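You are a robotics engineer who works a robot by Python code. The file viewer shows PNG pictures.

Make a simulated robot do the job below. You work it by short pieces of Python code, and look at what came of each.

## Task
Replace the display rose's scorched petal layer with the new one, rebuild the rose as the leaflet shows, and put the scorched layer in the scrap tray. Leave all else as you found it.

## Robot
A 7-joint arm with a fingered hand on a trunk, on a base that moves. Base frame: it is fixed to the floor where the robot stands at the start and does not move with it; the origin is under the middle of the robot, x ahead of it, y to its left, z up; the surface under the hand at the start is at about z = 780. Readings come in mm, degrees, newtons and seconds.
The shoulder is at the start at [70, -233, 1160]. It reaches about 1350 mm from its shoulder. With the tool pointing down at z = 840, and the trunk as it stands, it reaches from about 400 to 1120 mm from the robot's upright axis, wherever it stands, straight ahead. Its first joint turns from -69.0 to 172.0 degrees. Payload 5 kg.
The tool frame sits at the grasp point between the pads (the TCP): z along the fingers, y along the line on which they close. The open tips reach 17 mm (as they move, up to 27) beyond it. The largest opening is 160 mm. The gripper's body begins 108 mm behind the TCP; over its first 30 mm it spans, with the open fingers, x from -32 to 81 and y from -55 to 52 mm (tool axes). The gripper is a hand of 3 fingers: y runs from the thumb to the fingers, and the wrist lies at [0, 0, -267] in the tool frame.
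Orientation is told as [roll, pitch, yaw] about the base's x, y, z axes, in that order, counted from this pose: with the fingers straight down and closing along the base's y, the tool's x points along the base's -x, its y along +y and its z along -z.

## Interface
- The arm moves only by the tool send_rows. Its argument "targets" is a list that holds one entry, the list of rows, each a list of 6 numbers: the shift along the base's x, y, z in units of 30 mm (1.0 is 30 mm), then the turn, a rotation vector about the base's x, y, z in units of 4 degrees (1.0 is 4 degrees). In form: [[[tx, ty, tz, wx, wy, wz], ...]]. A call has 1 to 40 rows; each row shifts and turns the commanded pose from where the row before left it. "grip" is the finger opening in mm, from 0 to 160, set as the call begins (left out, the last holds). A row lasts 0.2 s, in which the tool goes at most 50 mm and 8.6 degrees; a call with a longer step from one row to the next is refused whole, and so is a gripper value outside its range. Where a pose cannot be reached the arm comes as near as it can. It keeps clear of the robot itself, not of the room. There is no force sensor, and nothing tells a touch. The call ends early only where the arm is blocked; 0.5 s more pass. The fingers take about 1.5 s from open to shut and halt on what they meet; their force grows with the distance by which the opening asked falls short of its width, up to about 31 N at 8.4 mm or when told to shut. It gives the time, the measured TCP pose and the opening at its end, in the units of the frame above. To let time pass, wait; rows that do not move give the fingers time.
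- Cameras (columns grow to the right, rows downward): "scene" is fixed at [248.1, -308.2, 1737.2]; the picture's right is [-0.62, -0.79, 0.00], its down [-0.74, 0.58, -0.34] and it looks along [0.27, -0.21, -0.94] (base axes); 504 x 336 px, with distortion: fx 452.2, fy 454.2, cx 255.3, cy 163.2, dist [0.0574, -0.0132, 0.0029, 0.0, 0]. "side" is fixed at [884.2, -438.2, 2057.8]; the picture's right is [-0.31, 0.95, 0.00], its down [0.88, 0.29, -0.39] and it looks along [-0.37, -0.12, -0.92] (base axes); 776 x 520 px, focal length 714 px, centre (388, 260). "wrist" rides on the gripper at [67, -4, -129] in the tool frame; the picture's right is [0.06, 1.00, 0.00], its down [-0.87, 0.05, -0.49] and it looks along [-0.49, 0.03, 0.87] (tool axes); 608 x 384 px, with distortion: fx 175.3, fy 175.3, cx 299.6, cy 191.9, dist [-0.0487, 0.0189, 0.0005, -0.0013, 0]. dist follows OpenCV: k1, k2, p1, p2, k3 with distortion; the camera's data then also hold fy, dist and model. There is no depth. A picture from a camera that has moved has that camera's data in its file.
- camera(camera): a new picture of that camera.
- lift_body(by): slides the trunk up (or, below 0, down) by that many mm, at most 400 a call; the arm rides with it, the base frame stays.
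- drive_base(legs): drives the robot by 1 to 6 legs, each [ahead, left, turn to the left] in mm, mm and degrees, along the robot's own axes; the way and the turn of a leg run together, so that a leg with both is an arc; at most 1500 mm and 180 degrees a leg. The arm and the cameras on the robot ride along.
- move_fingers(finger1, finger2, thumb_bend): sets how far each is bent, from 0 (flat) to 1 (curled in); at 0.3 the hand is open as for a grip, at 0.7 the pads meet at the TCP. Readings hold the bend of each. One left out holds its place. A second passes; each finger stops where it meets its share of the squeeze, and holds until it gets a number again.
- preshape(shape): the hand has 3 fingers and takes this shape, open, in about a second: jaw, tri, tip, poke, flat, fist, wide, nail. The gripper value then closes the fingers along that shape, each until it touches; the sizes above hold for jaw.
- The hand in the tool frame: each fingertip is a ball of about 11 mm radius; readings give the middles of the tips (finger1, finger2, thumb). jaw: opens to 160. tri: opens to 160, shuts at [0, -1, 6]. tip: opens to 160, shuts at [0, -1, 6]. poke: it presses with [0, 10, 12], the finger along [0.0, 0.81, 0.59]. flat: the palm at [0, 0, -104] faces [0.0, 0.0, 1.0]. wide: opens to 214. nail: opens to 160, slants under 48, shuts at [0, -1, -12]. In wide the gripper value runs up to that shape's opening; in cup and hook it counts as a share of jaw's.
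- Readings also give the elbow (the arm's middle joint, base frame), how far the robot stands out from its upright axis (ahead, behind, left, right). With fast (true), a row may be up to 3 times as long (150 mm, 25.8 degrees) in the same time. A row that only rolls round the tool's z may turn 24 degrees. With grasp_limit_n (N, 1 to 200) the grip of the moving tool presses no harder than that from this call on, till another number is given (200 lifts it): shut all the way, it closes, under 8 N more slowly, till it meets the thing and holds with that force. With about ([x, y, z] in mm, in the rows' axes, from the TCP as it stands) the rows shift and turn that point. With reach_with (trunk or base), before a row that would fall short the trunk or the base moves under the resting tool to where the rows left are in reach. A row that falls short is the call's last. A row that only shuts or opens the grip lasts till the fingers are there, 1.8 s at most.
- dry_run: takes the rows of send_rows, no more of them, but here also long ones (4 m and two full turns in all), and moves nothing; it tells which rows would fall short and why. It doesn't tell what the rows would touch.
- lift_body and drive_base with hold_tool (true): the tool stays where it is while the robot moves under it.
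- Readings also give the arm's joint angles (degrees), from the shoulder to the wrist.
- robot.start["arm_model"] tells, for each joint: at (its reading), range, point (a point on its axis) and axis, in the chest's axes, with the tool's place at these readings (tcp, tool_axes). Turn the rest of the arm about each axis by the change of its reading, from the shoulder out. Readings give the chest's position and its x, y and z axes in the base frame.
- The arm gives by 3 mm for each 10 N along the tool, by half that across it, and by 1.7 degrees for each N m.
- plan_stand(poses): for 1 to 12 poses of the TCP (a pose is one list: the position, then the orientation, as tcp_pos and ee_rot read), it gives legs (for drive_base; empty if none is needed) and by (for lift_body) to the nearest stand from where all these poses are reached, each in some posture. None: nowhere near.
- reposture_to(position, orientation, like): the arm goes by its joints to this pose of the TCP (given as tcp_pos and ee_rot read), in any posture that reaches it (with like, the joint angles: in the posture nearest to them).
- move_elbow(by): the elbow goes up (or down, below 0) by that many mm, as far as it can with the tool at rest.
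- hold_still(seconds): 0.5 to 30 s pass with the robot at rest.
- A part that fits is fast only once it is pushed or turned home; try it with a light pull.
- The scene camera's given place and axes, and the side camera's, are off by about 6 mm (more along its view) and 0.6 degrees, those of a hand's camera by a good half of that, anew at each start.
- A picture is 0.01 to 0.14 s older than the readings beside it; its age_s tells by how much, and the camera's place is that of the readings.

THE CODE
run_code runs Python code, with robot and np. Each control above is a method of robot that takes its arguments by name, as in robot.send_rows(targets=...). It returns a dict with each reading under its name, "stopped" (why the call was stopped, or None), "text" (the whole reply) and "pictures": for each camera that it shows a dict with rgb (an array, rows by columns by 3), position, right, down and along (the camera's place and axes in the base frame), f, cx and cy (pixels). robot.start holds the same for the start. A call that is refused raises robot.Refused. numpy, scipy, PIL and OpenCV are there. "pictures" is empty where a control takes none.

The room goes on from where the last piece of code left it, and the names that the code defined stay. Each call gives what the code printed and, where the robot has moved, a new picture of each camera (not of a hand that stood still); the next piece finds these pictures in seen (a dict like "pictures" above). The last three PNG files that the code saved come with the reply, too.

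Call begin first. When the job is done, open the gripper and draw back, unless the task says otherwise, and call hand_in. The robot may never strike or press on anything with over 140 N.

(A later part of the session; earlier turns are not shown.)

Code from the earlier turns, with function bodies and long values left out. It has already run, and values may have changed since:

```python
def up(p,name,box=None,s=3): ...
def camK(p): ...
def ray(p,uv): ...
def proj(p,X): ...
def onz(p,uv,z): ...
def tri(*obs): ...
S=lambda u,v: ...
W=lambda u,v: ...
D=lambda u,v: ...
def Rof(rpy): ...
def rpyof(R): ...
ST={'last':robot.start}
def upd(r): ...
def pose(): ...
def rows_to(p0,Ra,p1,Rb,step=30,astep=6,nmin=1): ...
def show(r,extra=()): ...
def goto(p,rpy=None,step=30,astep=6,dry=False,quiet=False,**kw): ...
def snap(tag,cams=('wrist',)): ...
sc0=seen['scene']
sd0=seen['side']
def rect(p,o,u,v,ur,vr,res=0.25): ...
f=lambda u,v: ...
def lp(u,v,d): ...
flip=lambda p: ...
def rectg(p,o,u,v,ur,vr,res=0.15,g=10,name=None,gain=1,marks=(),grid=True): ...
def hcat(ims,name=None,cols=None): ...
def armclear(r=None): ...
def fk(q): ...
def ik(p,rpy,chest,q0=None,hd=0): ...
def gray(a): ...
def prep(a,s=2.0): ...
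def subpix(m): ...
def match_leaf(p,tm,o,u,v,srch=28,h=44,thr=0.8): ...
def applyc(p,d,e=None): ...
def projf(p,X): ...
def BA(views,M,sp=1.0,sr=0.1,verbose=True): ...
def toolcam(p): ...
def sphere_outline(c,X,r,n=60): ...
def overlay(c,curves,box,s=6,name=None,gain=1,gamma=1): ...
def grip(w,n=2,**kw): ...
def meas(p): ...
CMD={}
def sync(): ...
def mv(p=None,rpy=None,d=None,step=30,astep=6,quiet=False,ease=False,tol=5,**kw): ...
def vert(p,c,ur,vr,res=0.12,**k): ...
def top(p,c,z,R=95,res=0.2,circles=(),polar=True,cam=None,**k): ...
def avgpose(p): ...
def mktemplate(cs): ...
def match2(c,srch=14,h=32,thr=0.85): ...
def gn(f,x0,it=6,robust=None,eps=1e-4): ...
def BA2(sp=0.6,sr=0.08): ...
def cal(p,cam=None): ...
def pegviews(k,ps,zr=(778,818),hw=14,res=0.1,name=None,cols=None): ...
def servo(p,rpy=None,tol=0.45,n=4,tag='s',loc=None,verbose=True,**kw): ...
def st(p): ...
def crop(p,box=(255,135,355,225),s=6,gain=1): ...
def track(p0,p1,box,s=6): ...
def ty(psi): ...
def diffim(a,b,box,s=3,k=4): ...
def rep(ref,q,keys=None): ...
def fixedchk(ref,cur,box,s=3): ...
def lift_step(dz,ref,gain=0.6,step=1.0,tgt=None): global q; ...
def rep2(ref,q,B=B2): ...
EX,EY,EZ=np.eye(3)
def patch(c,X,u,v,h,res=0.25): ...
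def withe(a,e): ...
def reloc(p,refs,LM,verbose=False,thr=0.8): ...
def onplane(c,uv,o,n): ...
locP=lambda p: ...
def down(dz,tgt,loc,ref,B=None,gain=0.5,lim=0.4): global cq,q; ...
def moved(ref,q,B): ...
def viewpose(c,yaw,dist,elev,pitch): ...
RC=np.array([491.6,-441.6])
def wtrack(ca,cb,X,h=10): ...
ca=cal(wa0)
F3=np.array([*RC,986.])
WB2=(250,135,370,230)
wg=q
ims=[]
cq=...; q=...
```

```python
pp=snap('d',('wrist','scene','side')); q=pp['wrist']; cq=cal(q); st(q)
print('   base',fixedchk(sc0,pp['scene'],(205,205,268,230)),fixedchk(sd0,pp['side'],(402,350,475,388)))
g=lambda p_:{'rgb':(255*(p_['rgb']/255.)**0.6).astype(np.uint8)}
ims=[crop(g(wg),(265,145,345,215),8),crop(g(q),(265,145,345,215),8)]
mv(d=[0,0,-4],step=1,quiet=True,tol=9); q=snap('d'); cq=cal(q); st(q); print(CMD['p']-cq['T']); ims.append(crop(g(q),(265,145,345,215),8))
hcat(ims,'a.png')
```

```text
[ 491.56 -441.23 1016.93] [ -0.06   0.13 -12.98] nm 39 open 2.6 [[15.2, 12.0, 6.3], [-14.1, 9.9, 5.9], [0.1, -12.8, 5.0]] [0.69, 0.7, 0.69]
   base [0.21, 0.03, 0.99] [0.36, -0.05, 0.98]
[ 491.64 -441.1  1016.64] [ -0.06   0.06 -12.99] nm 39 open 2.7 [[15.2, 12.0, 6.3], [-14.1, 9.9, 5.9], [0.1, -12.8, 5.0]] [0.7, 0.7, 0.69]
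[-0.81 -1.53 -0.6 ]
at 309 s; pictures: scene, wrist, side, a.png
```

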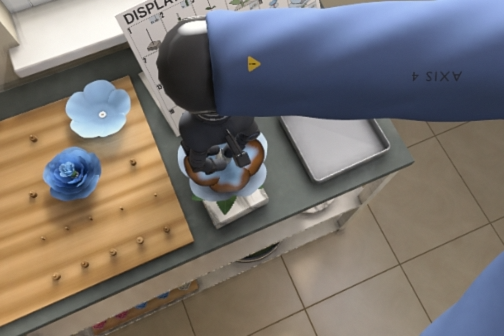

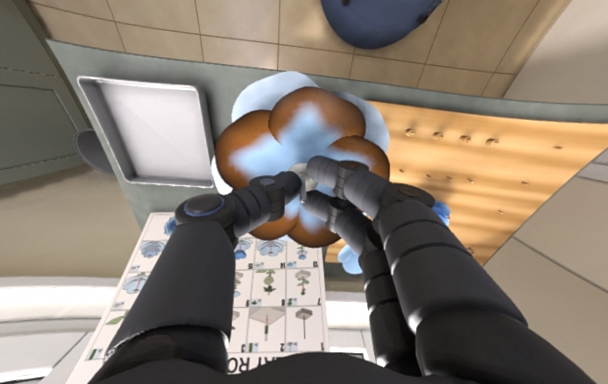

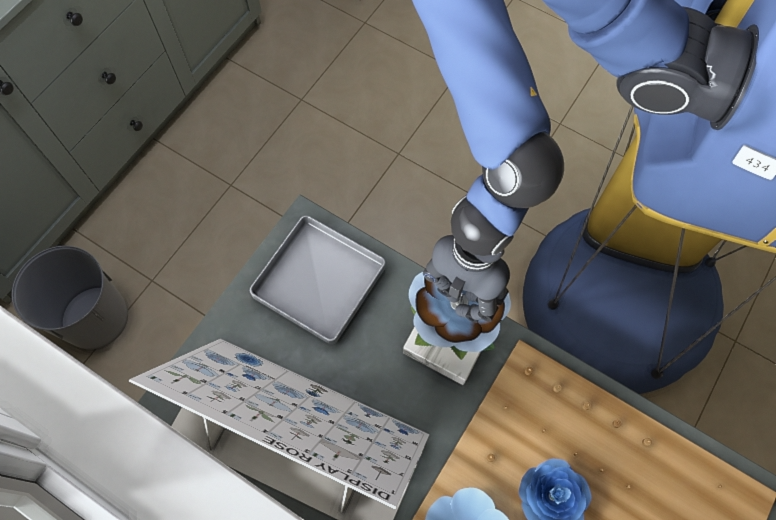

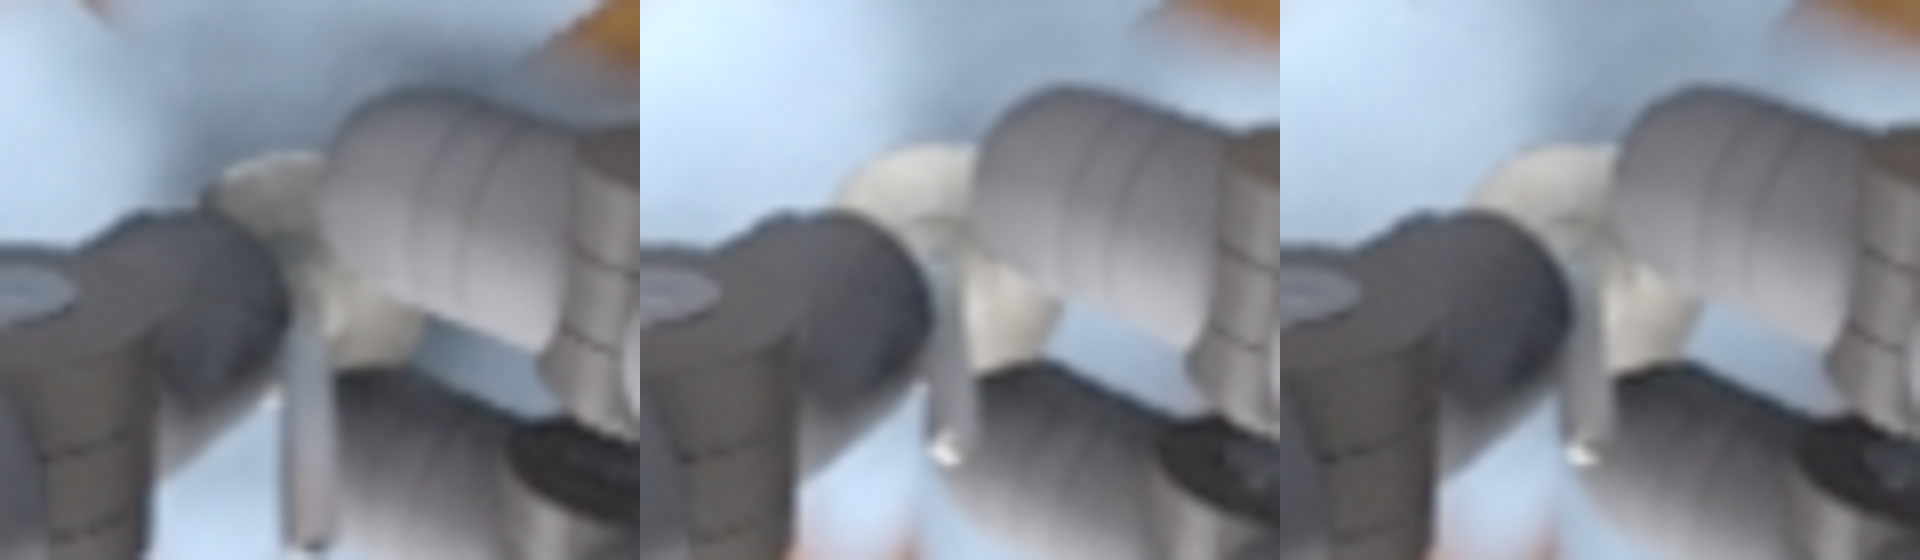

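```python
pp=snap('d',('wrist','scene','side')); q=pp['wrist']; cq=cal(q)
print('   base',fixedchk(sc0,pp['scene'],(205,205,268,230)),fixedchk(sd0,pp['side'],(402,350,475,388)))
tq=toolcam(q)
def circ(c,r,n=(0,0,1),k=72):
    n=np.array(n,float);n/=np.linalg.norm(n);a=np.cross(n,[0,1,0]);a/=np.linalg.norm(a);b=np.cross(n,a);th=np.linspace(0,2*np.pi,k)[:,None]
    return np.array(c)+r*(np.cos(th)*a+np.sin(th)*b)
rodt=[cq['Rt'].T@(np.array([*RC,z])-cq['T']) for z in (990,1034)]; print(rodt)
box=(275,150,335,210)
ims=[overlay(tq,[np.array(rodt),(circ([rodt[0][0],rodt[0][1],z],15),(0,200,0))]+[(sphere_outline(tq,t,r_),(255,255,0)) for t,r_ in zip(ST['last']['fingertips'],(10,10,12))],box,14,gamma=0.6) for z in (15.3,)]
tw=toolcam(wg); cw=cal(wg); rw=[cw['Rt'].T@(np.array([*RC,z])-cw['T']) for z in (986,1034)]
ims.append(overlay(tw,[np.array(rw),(circ(rw[0],15),(0,200,0))],box,14,gamma=0.6))
hcat(ims,'a.png')
hcat([crop(pp['side'],(435,280,485,330),14,1.2),crop(pp['scene'],(200,130,250,180),14,1.4)],'b.png')
```

```text
base [0.23, 0.02, 0.99] [0.36, -0.05, 0.98]
[array([-0.11, -0.48, 26.65]), array([ -0.06,  -0.52, -17.35])]
at 309 s; pictures: a.png, b.png
```

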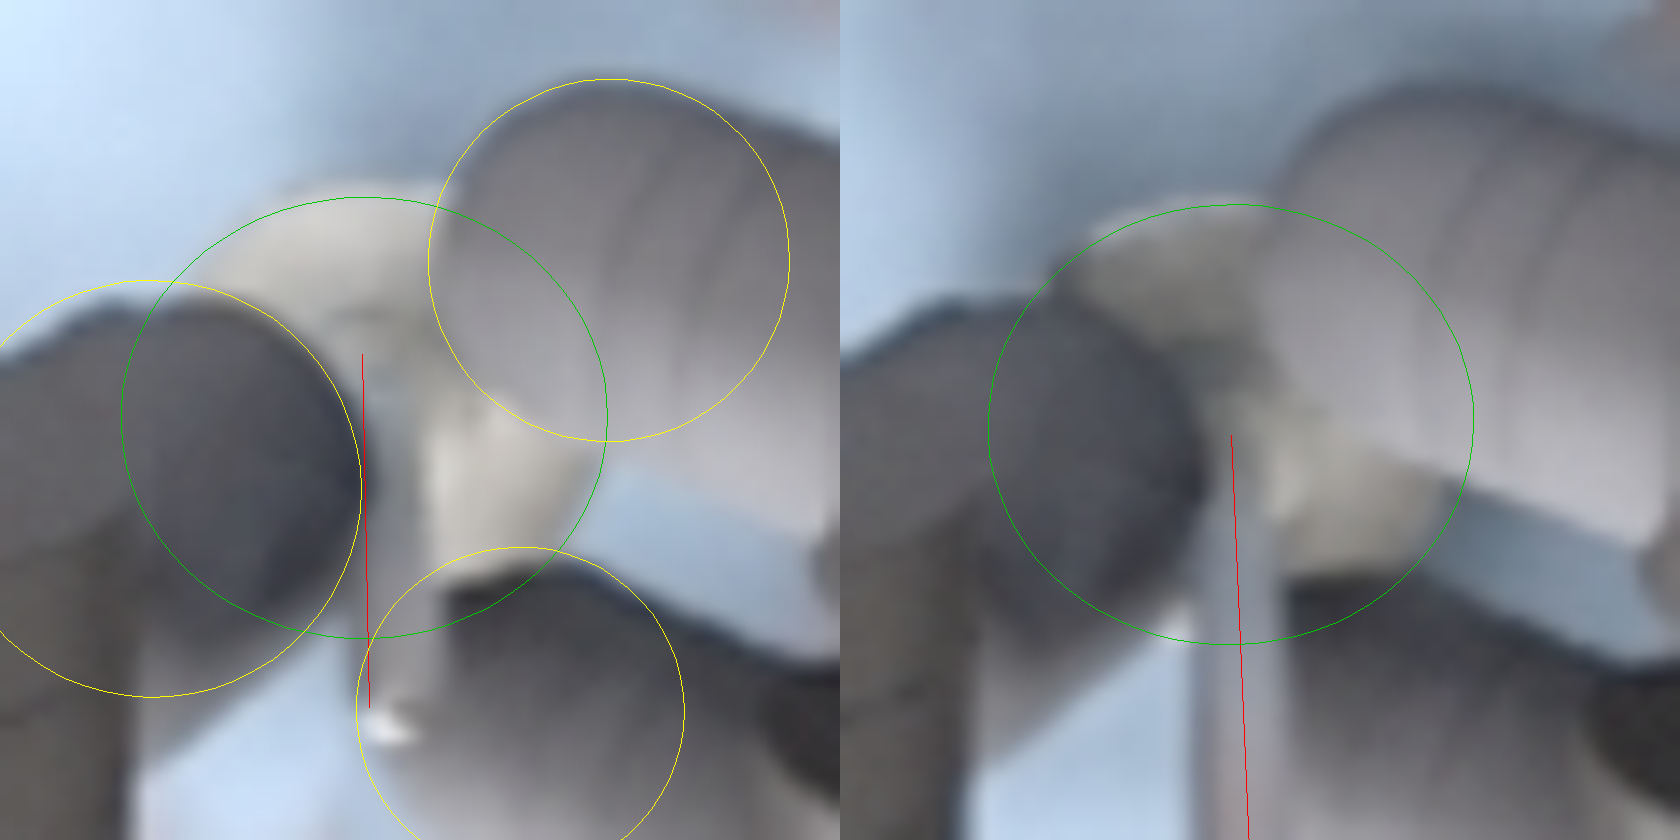

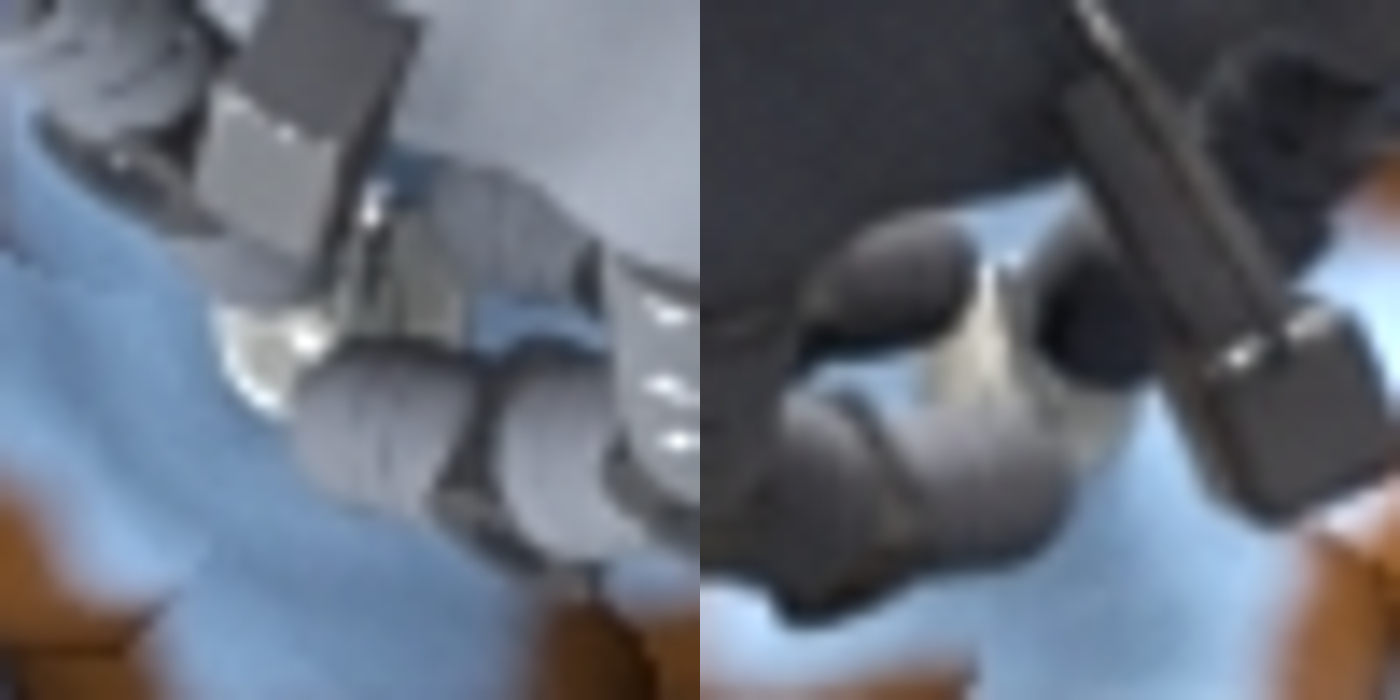

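```python
def rosechk():
    pp=snap('d',('wrist','scene','side'))
    print('   base',fixedchk(sc0,pp['scene'],(205,205,268,230)),fixedchk(sd0,pp['side'],(402,350,475,388)),'L1',fixedchk(sc0,pp['scene'],(195,190,250,203)),fixedchk(sd0,pp['side'],(415,335,495,356)))
    return pp['wrist']
q=rosechk()
r=grip(0,3,grasp_limit_n=2); q=rosechk(); st(q); ims=[crop(g(q),(265,145,345,215),8)]
mv(d=[-0.2,-1.0,0],quiet=True); q=rosechk(); cq=cal(q); st(q); print(CMD['p']-cq['T']); ims.append(crop(g(q),(265,145,345,215),8))
hcat(ims,'a.png')
```

```text
base [0.23, 0.02, 0.99] [0.36, -0.05, 0.98] L1 [-0.09, 0.43, 0.9] [1.34, 0.43, 0.94]
   base [0.34, 0.01, 0.99] [0.31, -0.04, 0.99] L1 [0.05, 0.2, 0.91] [0.98, 0.24, 0.95]
[ 491.79 -440.86 1017.36] [ -0.05   0.03 -12.99] nm 38 open 1.7 [[14.3, 11.2, 6.2], [-14.1, 9.9, 5.9], [-0.4, -14.1, 5.4]] [0.7, 0.7, 0.7]
   base [0.46, -0.07, 0.99] [0.23, -0.04, 0.99] L1 [0.22, 0.17, 0.91] [0.75, 0.11, 0.95]
[ 491.52 -441.88 1017.25] [  0.02   0.01 -12.96] nm 38 open 1.9 [[14.8, 11.9, 6.6], [-14.1, 9.9, 5.9], [-0.4, -14.1, 5.4]] [0.7, 0.7, 0.7]
[-0.89 -1.75 -1.22]
at 312 s; pictures: scene, wrist, side, a.png
```

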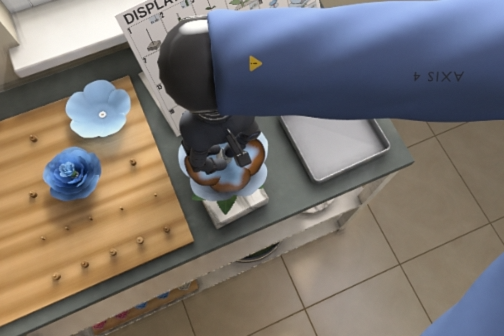

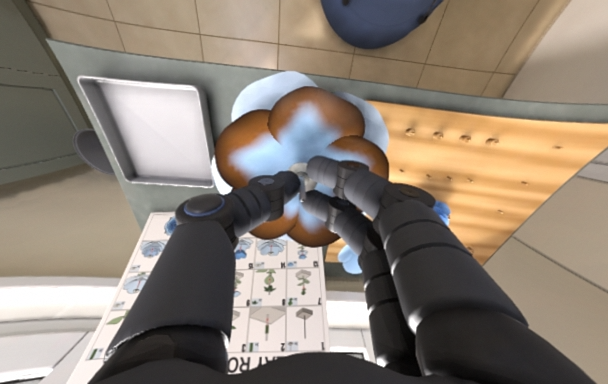

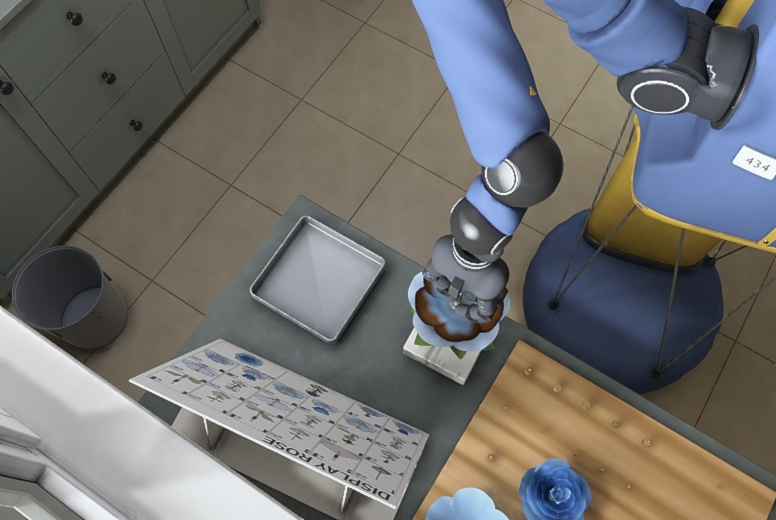

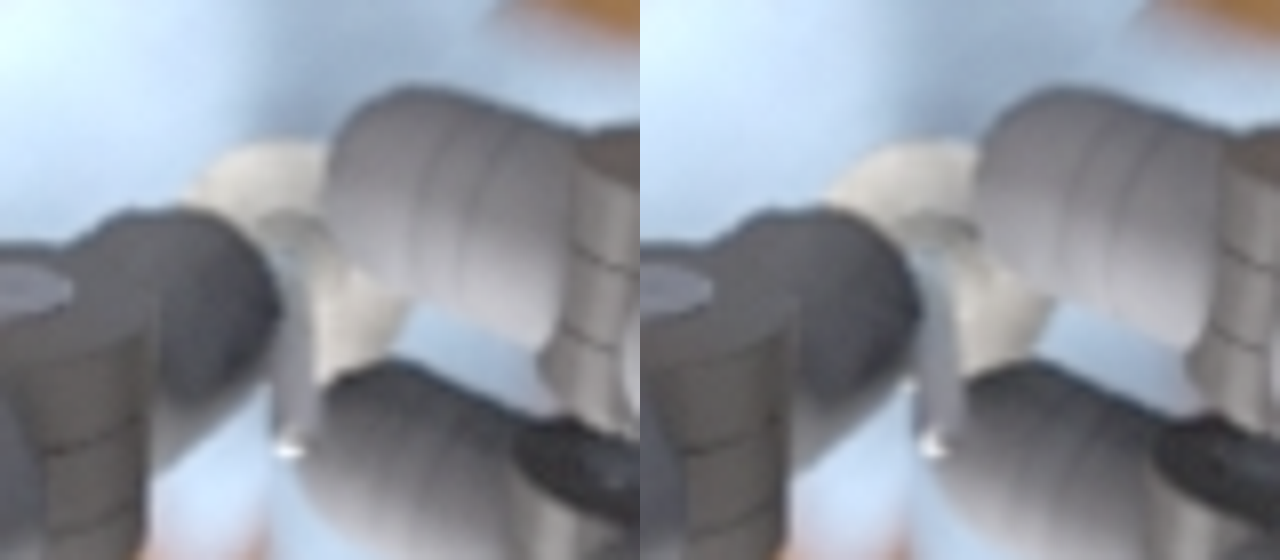

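```python
mv(d=[0,0.6,1.0],quiet=True)
ims=[]
for w in [6,10,16,26]:
    r=grip(w,3); q=rosechk(); cq=cal(q); st(q); print(CMD['p']-cq['T']); ims.append(crop(g(q),(255,135,355,225),6))
hcat(ims,'a.png',2)
```

```text
base [0.46, -0.07, 0.99] [0.23, -0.03, 0.99] L1 [0.21, 0.18, 0.9] [0.76, 0.11, 0.95]
[ 491.58 -440.82 1017.24] [ -0.02   0.04 -13.02] nm 37 open 7.1 [[15.2, 14.1, 6.6], [-15.6, 13.0, 6.0], [0.6, -15.0, 4.7]] [0.69, 0.69, 0.68]
[-0.95 -2.2  -0.2 ]
   base [0.46, -0.06, 0.99] [0.24, -0.04, 0.99] L1 [0.2, 0.29, 0.9] [0.78, 0.08, 0.95]
[ 491.55 -440.75 1017.33] [ -0.03   0.03 -13.03] nm 35 open 10.5 [[15.5, 14.7, 6.5], [-15.1, 15.0, 5.9], [-0.1, -17.0, 5.0]] [0.68, 0.68, 0.67]
[-0.92 -2.28 -0.29]
   base [0.46, -0.06, 0.99] [0.24, -0.04, 0.99] L1 [0.22, 0.31, 0.89] [0.78, 0.08, 0.95]
[ 491.52 -440.74 1017.29] [ -0.03   0.03 -13.03] nm 34 open 15.9 [[14.7, 18.1, 5.7], [-14.7, 18.2, 6.5], [-0.1, -19.9, 4.7]] [0.66, 0.66, 0.66]
[-0.89 -2.28 -0.25]
   base [0.46, -0.06, 0.99] [0.24, -0.04, 0.99] L1 [0.24, 0.33, 0.88] [0.78, 0.09, 0.95]
[ 491.36 -440.67 1017.38] [ -0.06   0.03 -13.03] nm 32 open 25.6 [[14.6, 23.2, 6.2], [-14.7, 22.7, 6.2], [-0.6, -24.8, 5.0]] [0.64, 0.64, 0.64]
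[-0.74 -2.35 -0.34]
at 317 s; pictures: scene, wrist, side, a.png
```

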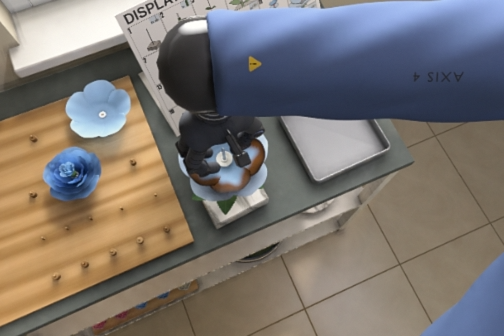

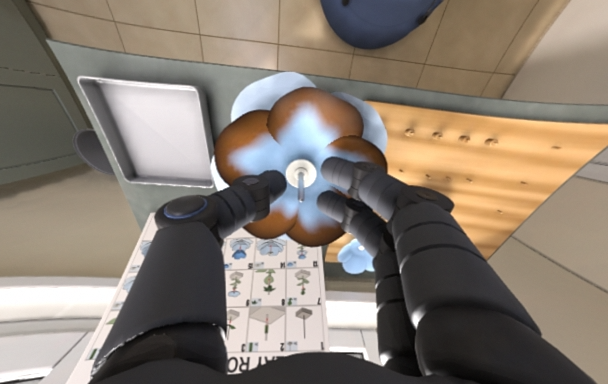

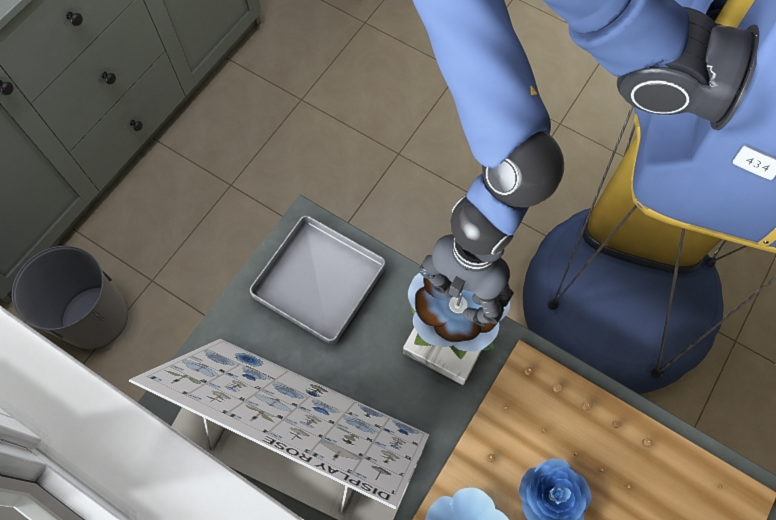

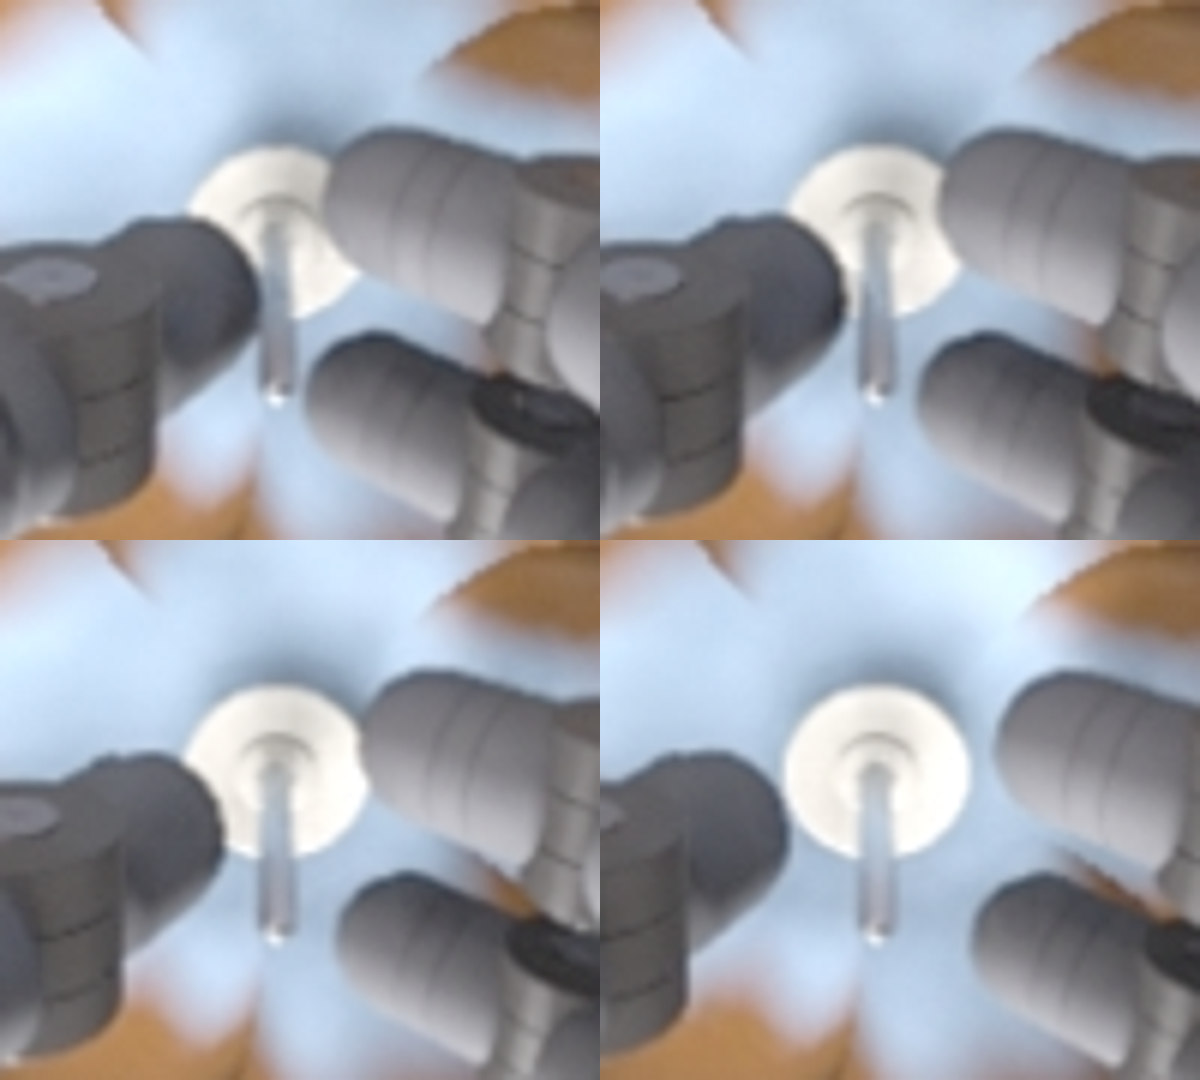

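```python
mv(d=[0,0,60],step=12,quiet=True)
mv([556,-436,1075],[0,0,0],grip=160,grasp_limit_n=20); r=grip(160,3); ov2=snap('ov2'); st(ov2); print(cal(ov2)['position'])
top(ov2,RC,1006,100,0.16,circles=(60,70)).save('a.png')
RV=[]
for P_,yaw in [([*RC,1060],-13),([*RC,1060],77)]:
    mv(P_,[0,0,yaw],quiet=True); RV.append(snap('rv')); st(RV[-1])
ims=[vert(p_,RC,(-20,20),(970,1050),0.1,g=5) for p_ in RV]; print([u for _,u in ims])
hcat([i for i,_ in ims],'b.png')
```

```text
t 319.5 cmd [ 556. -436. 1075.] err [-0.5  2.4  0. ] [ 0.3  0.5 -0. ] open 130.6 J [-9.3, 135.4, 16.5, 125.1, -62.6, 37.1, 55.0]
[ 556.14 -432.92 1075.37] [ 0.27  0.21 -0.18] nm 72 open 159.9 [[15.4, 91.0, 7.1], [-15.1, 90.5, 7.0], [-0.4, -92.3, 5.5]] [0.3, 0.3, 0.29]
[ 492.14 -439.37 1197.36]
[ 491.71 -439.22 1059.84] [  0.58  -0.06 -12.97] nm 62 open 159.9 [[15.4, 91.0, 7.1], [-15.1, 90.5, 7.0], [-0.4, -92.3, 5.5]] [0.3, 0.3, 0.28]
[ 493.21 -439.08 1061.99] [ 0.37  0.08 77.18] nm 43 open 159.9 [[15.4, 91.0, 7.1], [-15.1, 90.5, 7.0], [-0.4, -92.3, 5.5]] [0.3, 0.3, 0.28]
[array([-0.15, -0.99,  0.  ]), array([ 1. , -0.1,  0. ])]
at 325 s; pictures: scene, wrist, side, a.png, b.png
```

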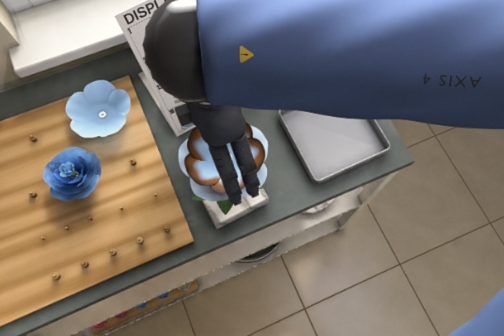

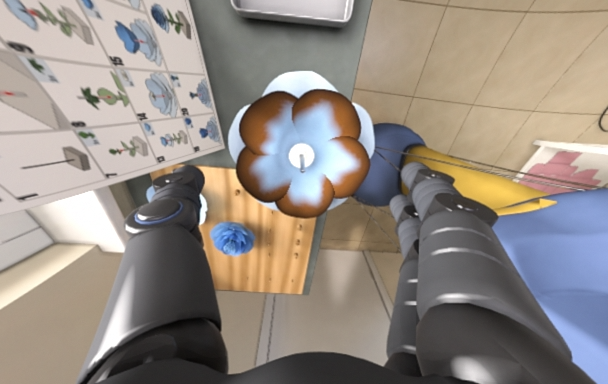

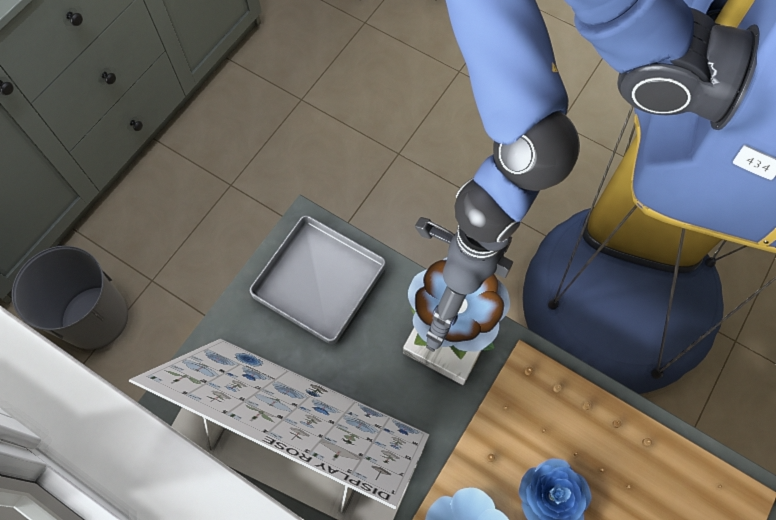

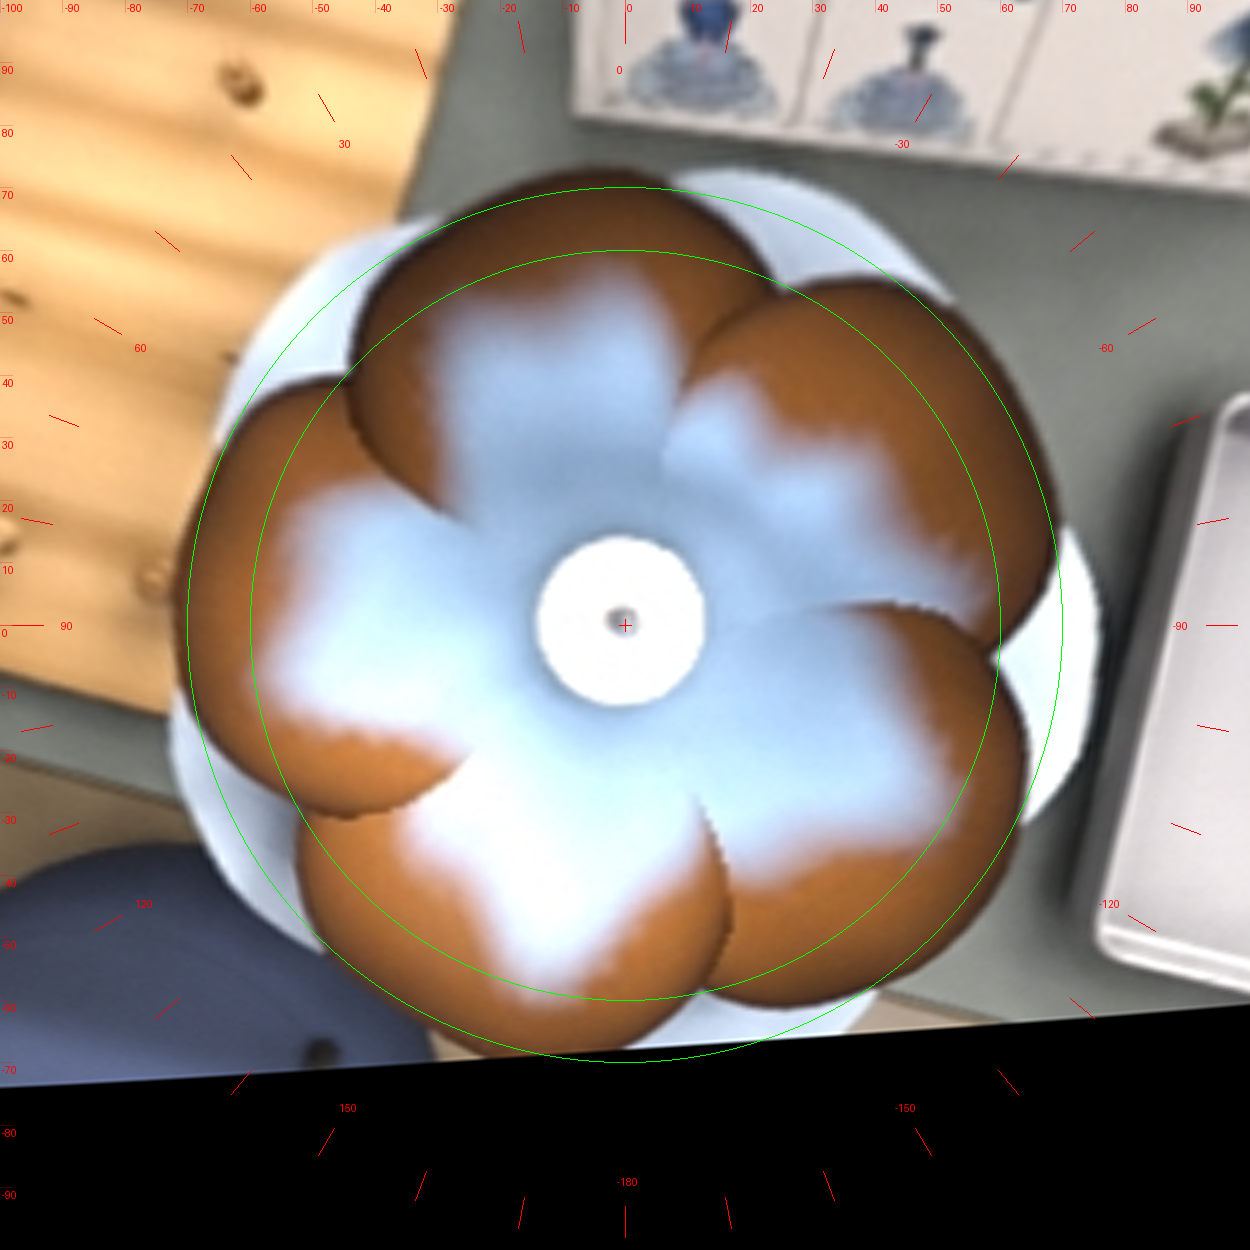

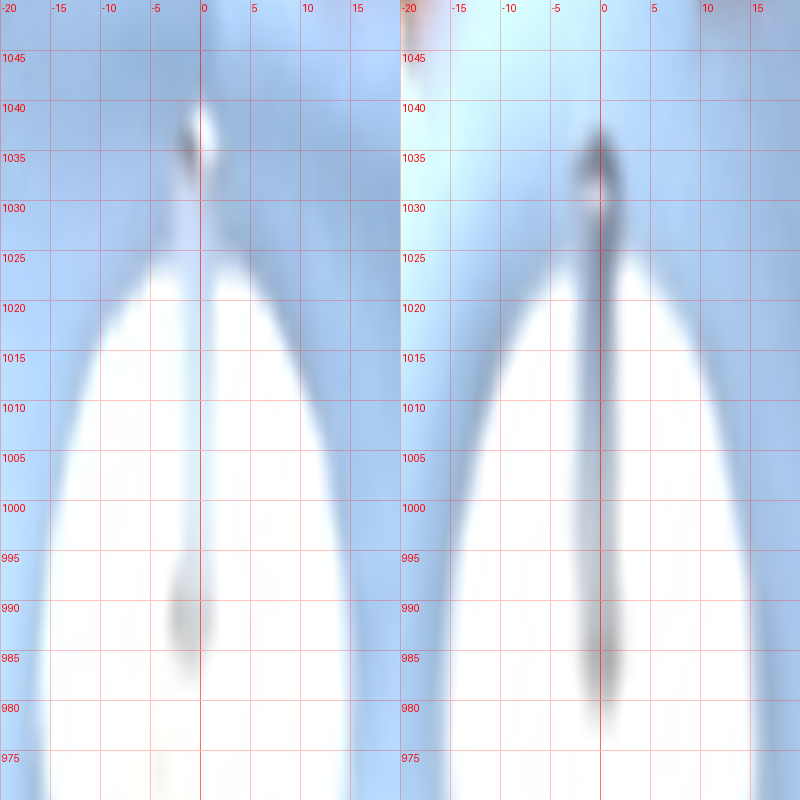

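```python
RC=np.array([491.8,-441.25]); PS=30.
G=RC-3.5*ty(PS)
mv([*G,1050],[0,0,PS],quiet=True)
p=servo([*G,1025],[0,0,PS],n=1,step=8)
p=servo([*G,1008],[0,0,PS],n=3,step=4); st(p); h0=p
GB2=(170,60,440,280); ims=[]
for w in [148,143,139,135,131]:
    r=grip(w,3,grasp_limit_n=4); q=snap('g'); print(w,r['opening'],r['fingertips']); ims.append(diffim(h0,q,GB2,2.2))
hcat(ims,'a.png',3)
```

```text
at [ 494.38 -442.63 1052.25] [ 0.08 -0.07 29.74] e [ -0.83  -1.65 -27.25] nm 50
  at [ 494.84 -442.83 1025.11] [ 0.17  0.03 29.84] e [-1.29 -1.45 -0.11] nm 34
  at [ 494.85 -442.84 1025.1 ] [ 0.17  0.03 29.84] e [ -1.3   -1.44 -17.1 ] nm 35
  at [ 492.33 -444.78 1007.41] [ 0.24  0.01 30.49] e [1.22 0.5  0.59] nm 31
  at [ 493.55 -444.81 1008.23] [-0.31  0.37 29.99] e [-0.    0.53 -0.23] nm 27
  at [ 493.72 -443.74 1007.4 ] [-0.13 -0.14 29.93] e [-0.17 -0.54  0.6 ] nm 31
[ 493.72 -443.74 1007.4 ] [-0.13 -0.14 29.93] nm 31 open 159.9 [[15.4, 91.0, 7.1], [-15.1, 90.5, 7.0], [-0.4, -92.3, 5.5]] [0.3, 0.3, 0.28]
148 147.2 [[15.7, 83.6, 6.4], [-15.1, 83.2, 6.6], [0.1, -85.9, 4.7]]
143 142.0 [[14.9, 82.4, 7.2], [-14.9, 81.3, 5.6], [-0.3, -83.4, 5.1]]
139 138.9 [[14.8, 80.0, 5.6], [-15.3, 79.9, 6.6], [-0.7, -80.8, 5.2]]
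135 133.9 [[14.7, 78.3, 7.2], [-15.2, 77.6, 5.9], [0.1, -78.8, 5.0]]
131 129.1 [[15.5, 76.5, 6.3], [-15.4, 75.9, 5.4], [-0.2, -77.4, 3.5]]
at 336 s; pictures: scene, wrist, side, a.png
```

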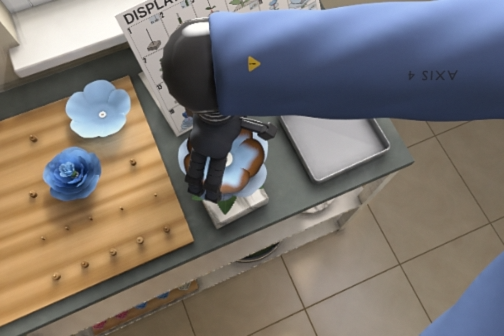

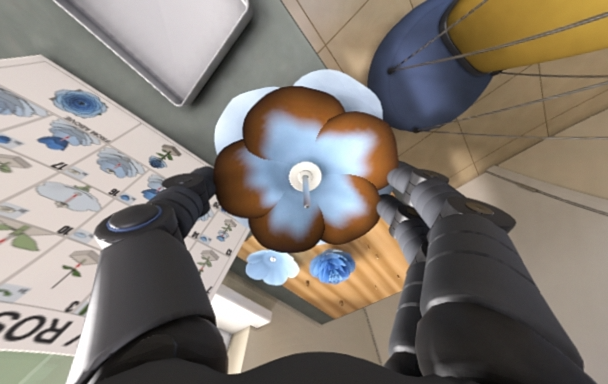

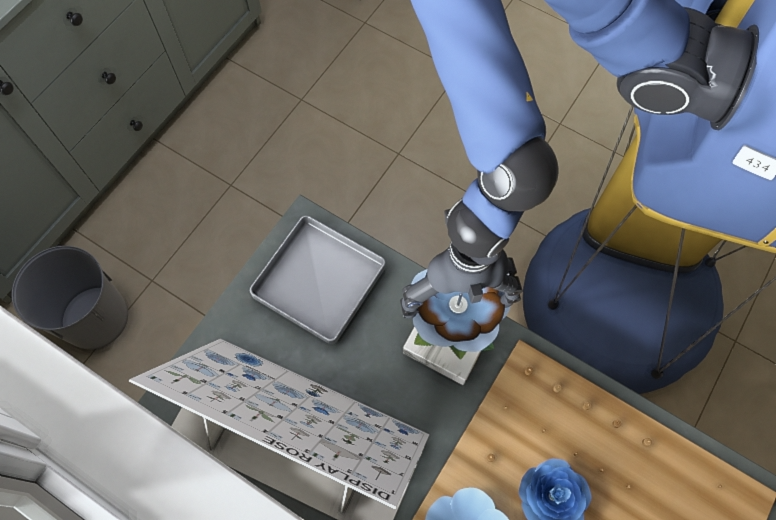

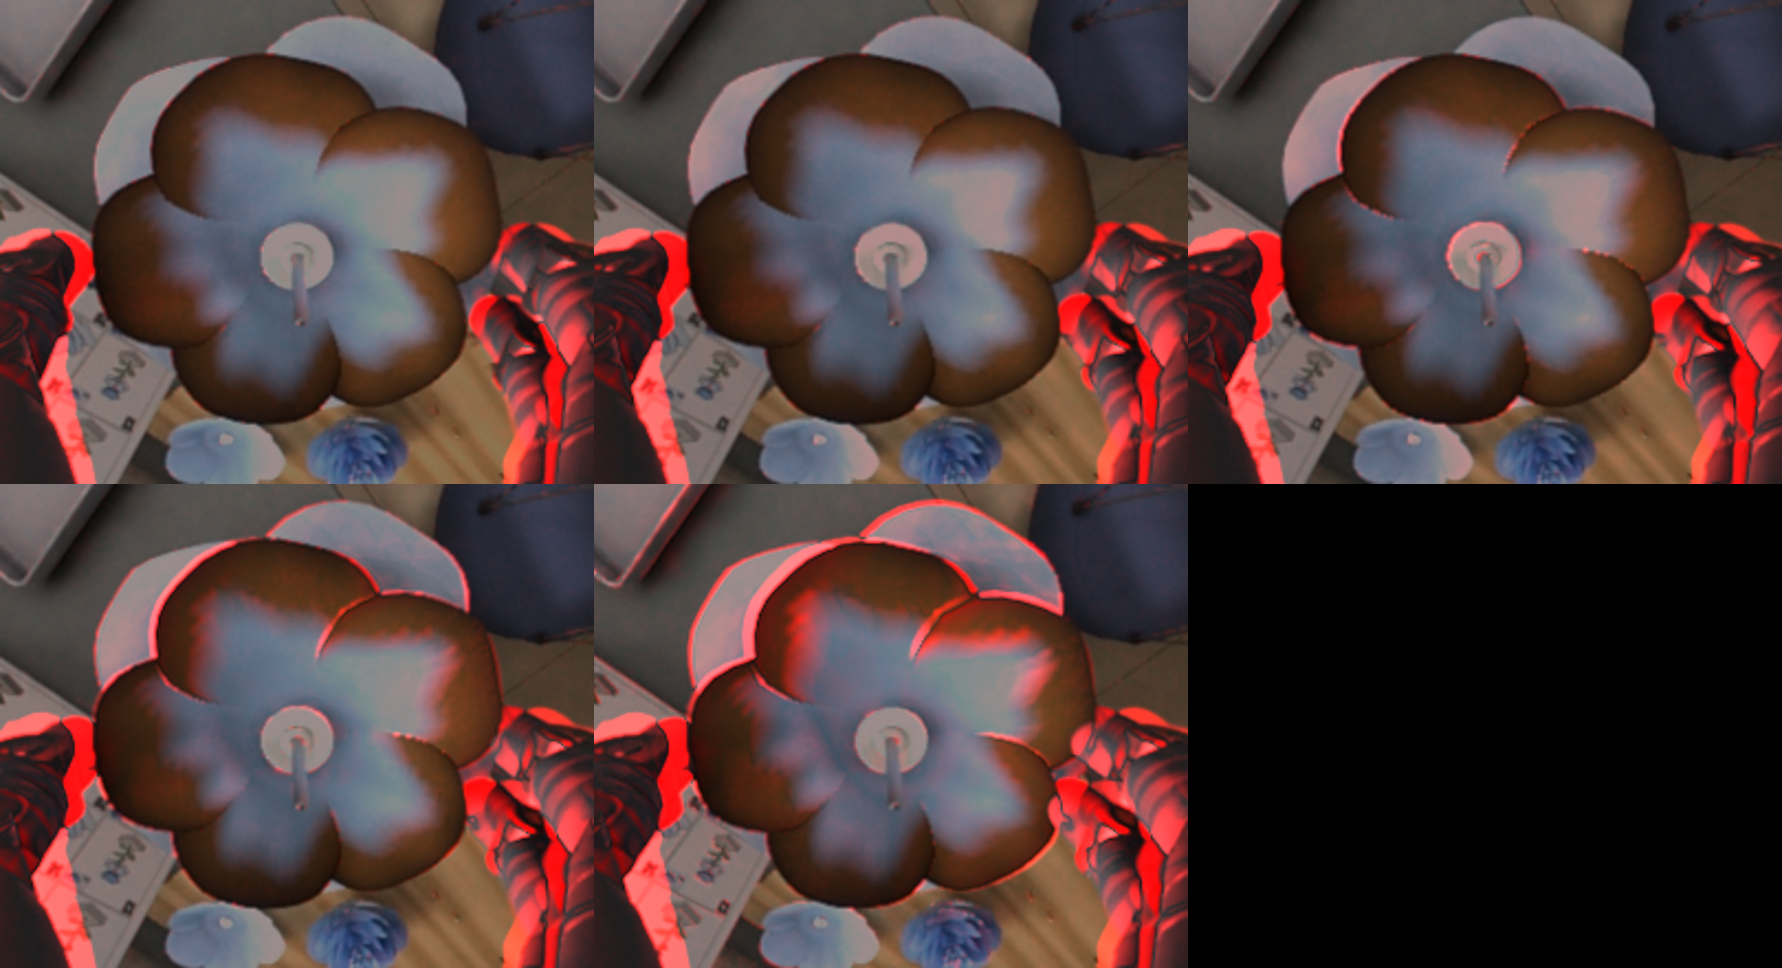

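```python
r=grip(150,3); q=snap('g'); st(q); h1=q
co=cal(ov2)
nt=[(350,375),(778,293),(997,652),(700,992),(305,808)]
NP=[np.array([491.6+(625-v)*0.16,-441.6+(625-u)*0.16,1006]) for u,v in nt]
ims=[]
for c_ in [cal(h0),cal(RV[1])]:
    cur=[]
    for X in NP:
        d=X-co['position']
        for z,col in [(995,(255,0,0)),(1000,(0,255,0)),(1005,(0,0,255))]:
            cur.append(([co['position']+d*(z-co['position'][2])/d[2]],col))
    ims.append(overlay(c_,cur,(200,70,410,260),4.4))
hcat(ims,'a.png')
# outline from the overhead view, drawn into the side view for two height laws
a=rect(co,np.array([*RC,1006.]),-EY,EX,(-90,90),(-90,90),0.25).astype(float)
br=((a[...,0]-a[...,2]>12)&(a[...,0]<190)&(a[...,1]<0.8*a[...,0]))|(a.max(2)<70)
th=np.radians(np.arange(0,360,2.)); rr=np.arange(50,80,0.25); OUT=[]
for t_ in th:
    px=(90-rr*np.sin(t_))/0.25; py=(90-rr*np.cos(t_))/0.25; m=br[py.astype(int),px.astype(int)]
    i=np.where(m)[0]; j=i[0] if len(i) else 0
    while j+1<len(m) and m[j+1:j+4].any(): j+=1
    OUT.append(rr[j])
OUT=np.array(OUT); print(np.c_[np.degrees(th),OUT][::3].T.round(1).tolist())
def rim(zt,zn):
    o_=[]
    for t_,r_ in zip(th,OUT):
        z=zn+(zt-zn)*(r_-59.5)/12.5; X=np.array([RC[0]+r_*np.cos(t_),RC[1]+r_*np.sin(t_),1006]); d=X-co['position']; o_.append(co['position']+d*(z-co['position'][2])/d[2])
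    return np.array(o_)
overlay(cal(h0),[rim(1008,999)],(200,70,410,260),6,'b.png')
```

```text
[ 493.04 -444.14 1008.33] [-0.08 -0.15 29.99] nm 29 open 147.7 [[14.5, 86.8, 6.0], [-14.3, 86.6, 5.9], [-0.4, -87.4, 3.0]] [0.32, 0.33, 0.33]
[[0.0, 6.0, 12.0, 18.0, 24.0, 30.0, 36.0, 42.0, 48.0, 54.0, 60.0, 66.0, 72.0, 78.0, 84.0, 90.0, 96.0, 102.0, 108.0, 114.0, 120.0, 126.0, 132.0, 138.0, 144.0, 150.0, 156.0, 162.0, 168.0, 174.0, 180.0, 186.0, 192.0, 198.0, 204.0, 210.0, 216.0, 222.0, 228.0, 234.0, 240.0, 246.0, 252.0, 258.0, 264.0, 270.0, 276.0, 282.0, 288.0, 294.0, 300.0, 306.0, 312.0, 318.0, 324.0, 330.0, 336.0, 342.0, 348.0, 354.0], [72.8, 72.5, 72.0, 70.8, 69.2, 68.2, 66.5, 63.0, 59.0, 64.0, 67.8, 68.8, 70.8, 72.0, 74.2, 78.5, 72.0, 69.5, 67.0, 62.8, 59.2, 64.2, 67.8, 70.0, 71.5, 72.0, 71.8, 79.8, 79.8, 79.8, 79.8, 63.8, 59.8, 63.5, 66.8, 68.8, 71.0, 72.5, 73.2, 73.0, 72.0, 69.5, 67.5, 64.0, 58.8, 53.2, 68.0, 70.5, 72.0, 72.0, 72.2, 72.5, 72.5, 70.8, 67.5, 62.2, 59.0, 63.8, 67.0, 69.8]]
at 338 s; pictures: scene, wrist, side, a.png, b.png
```

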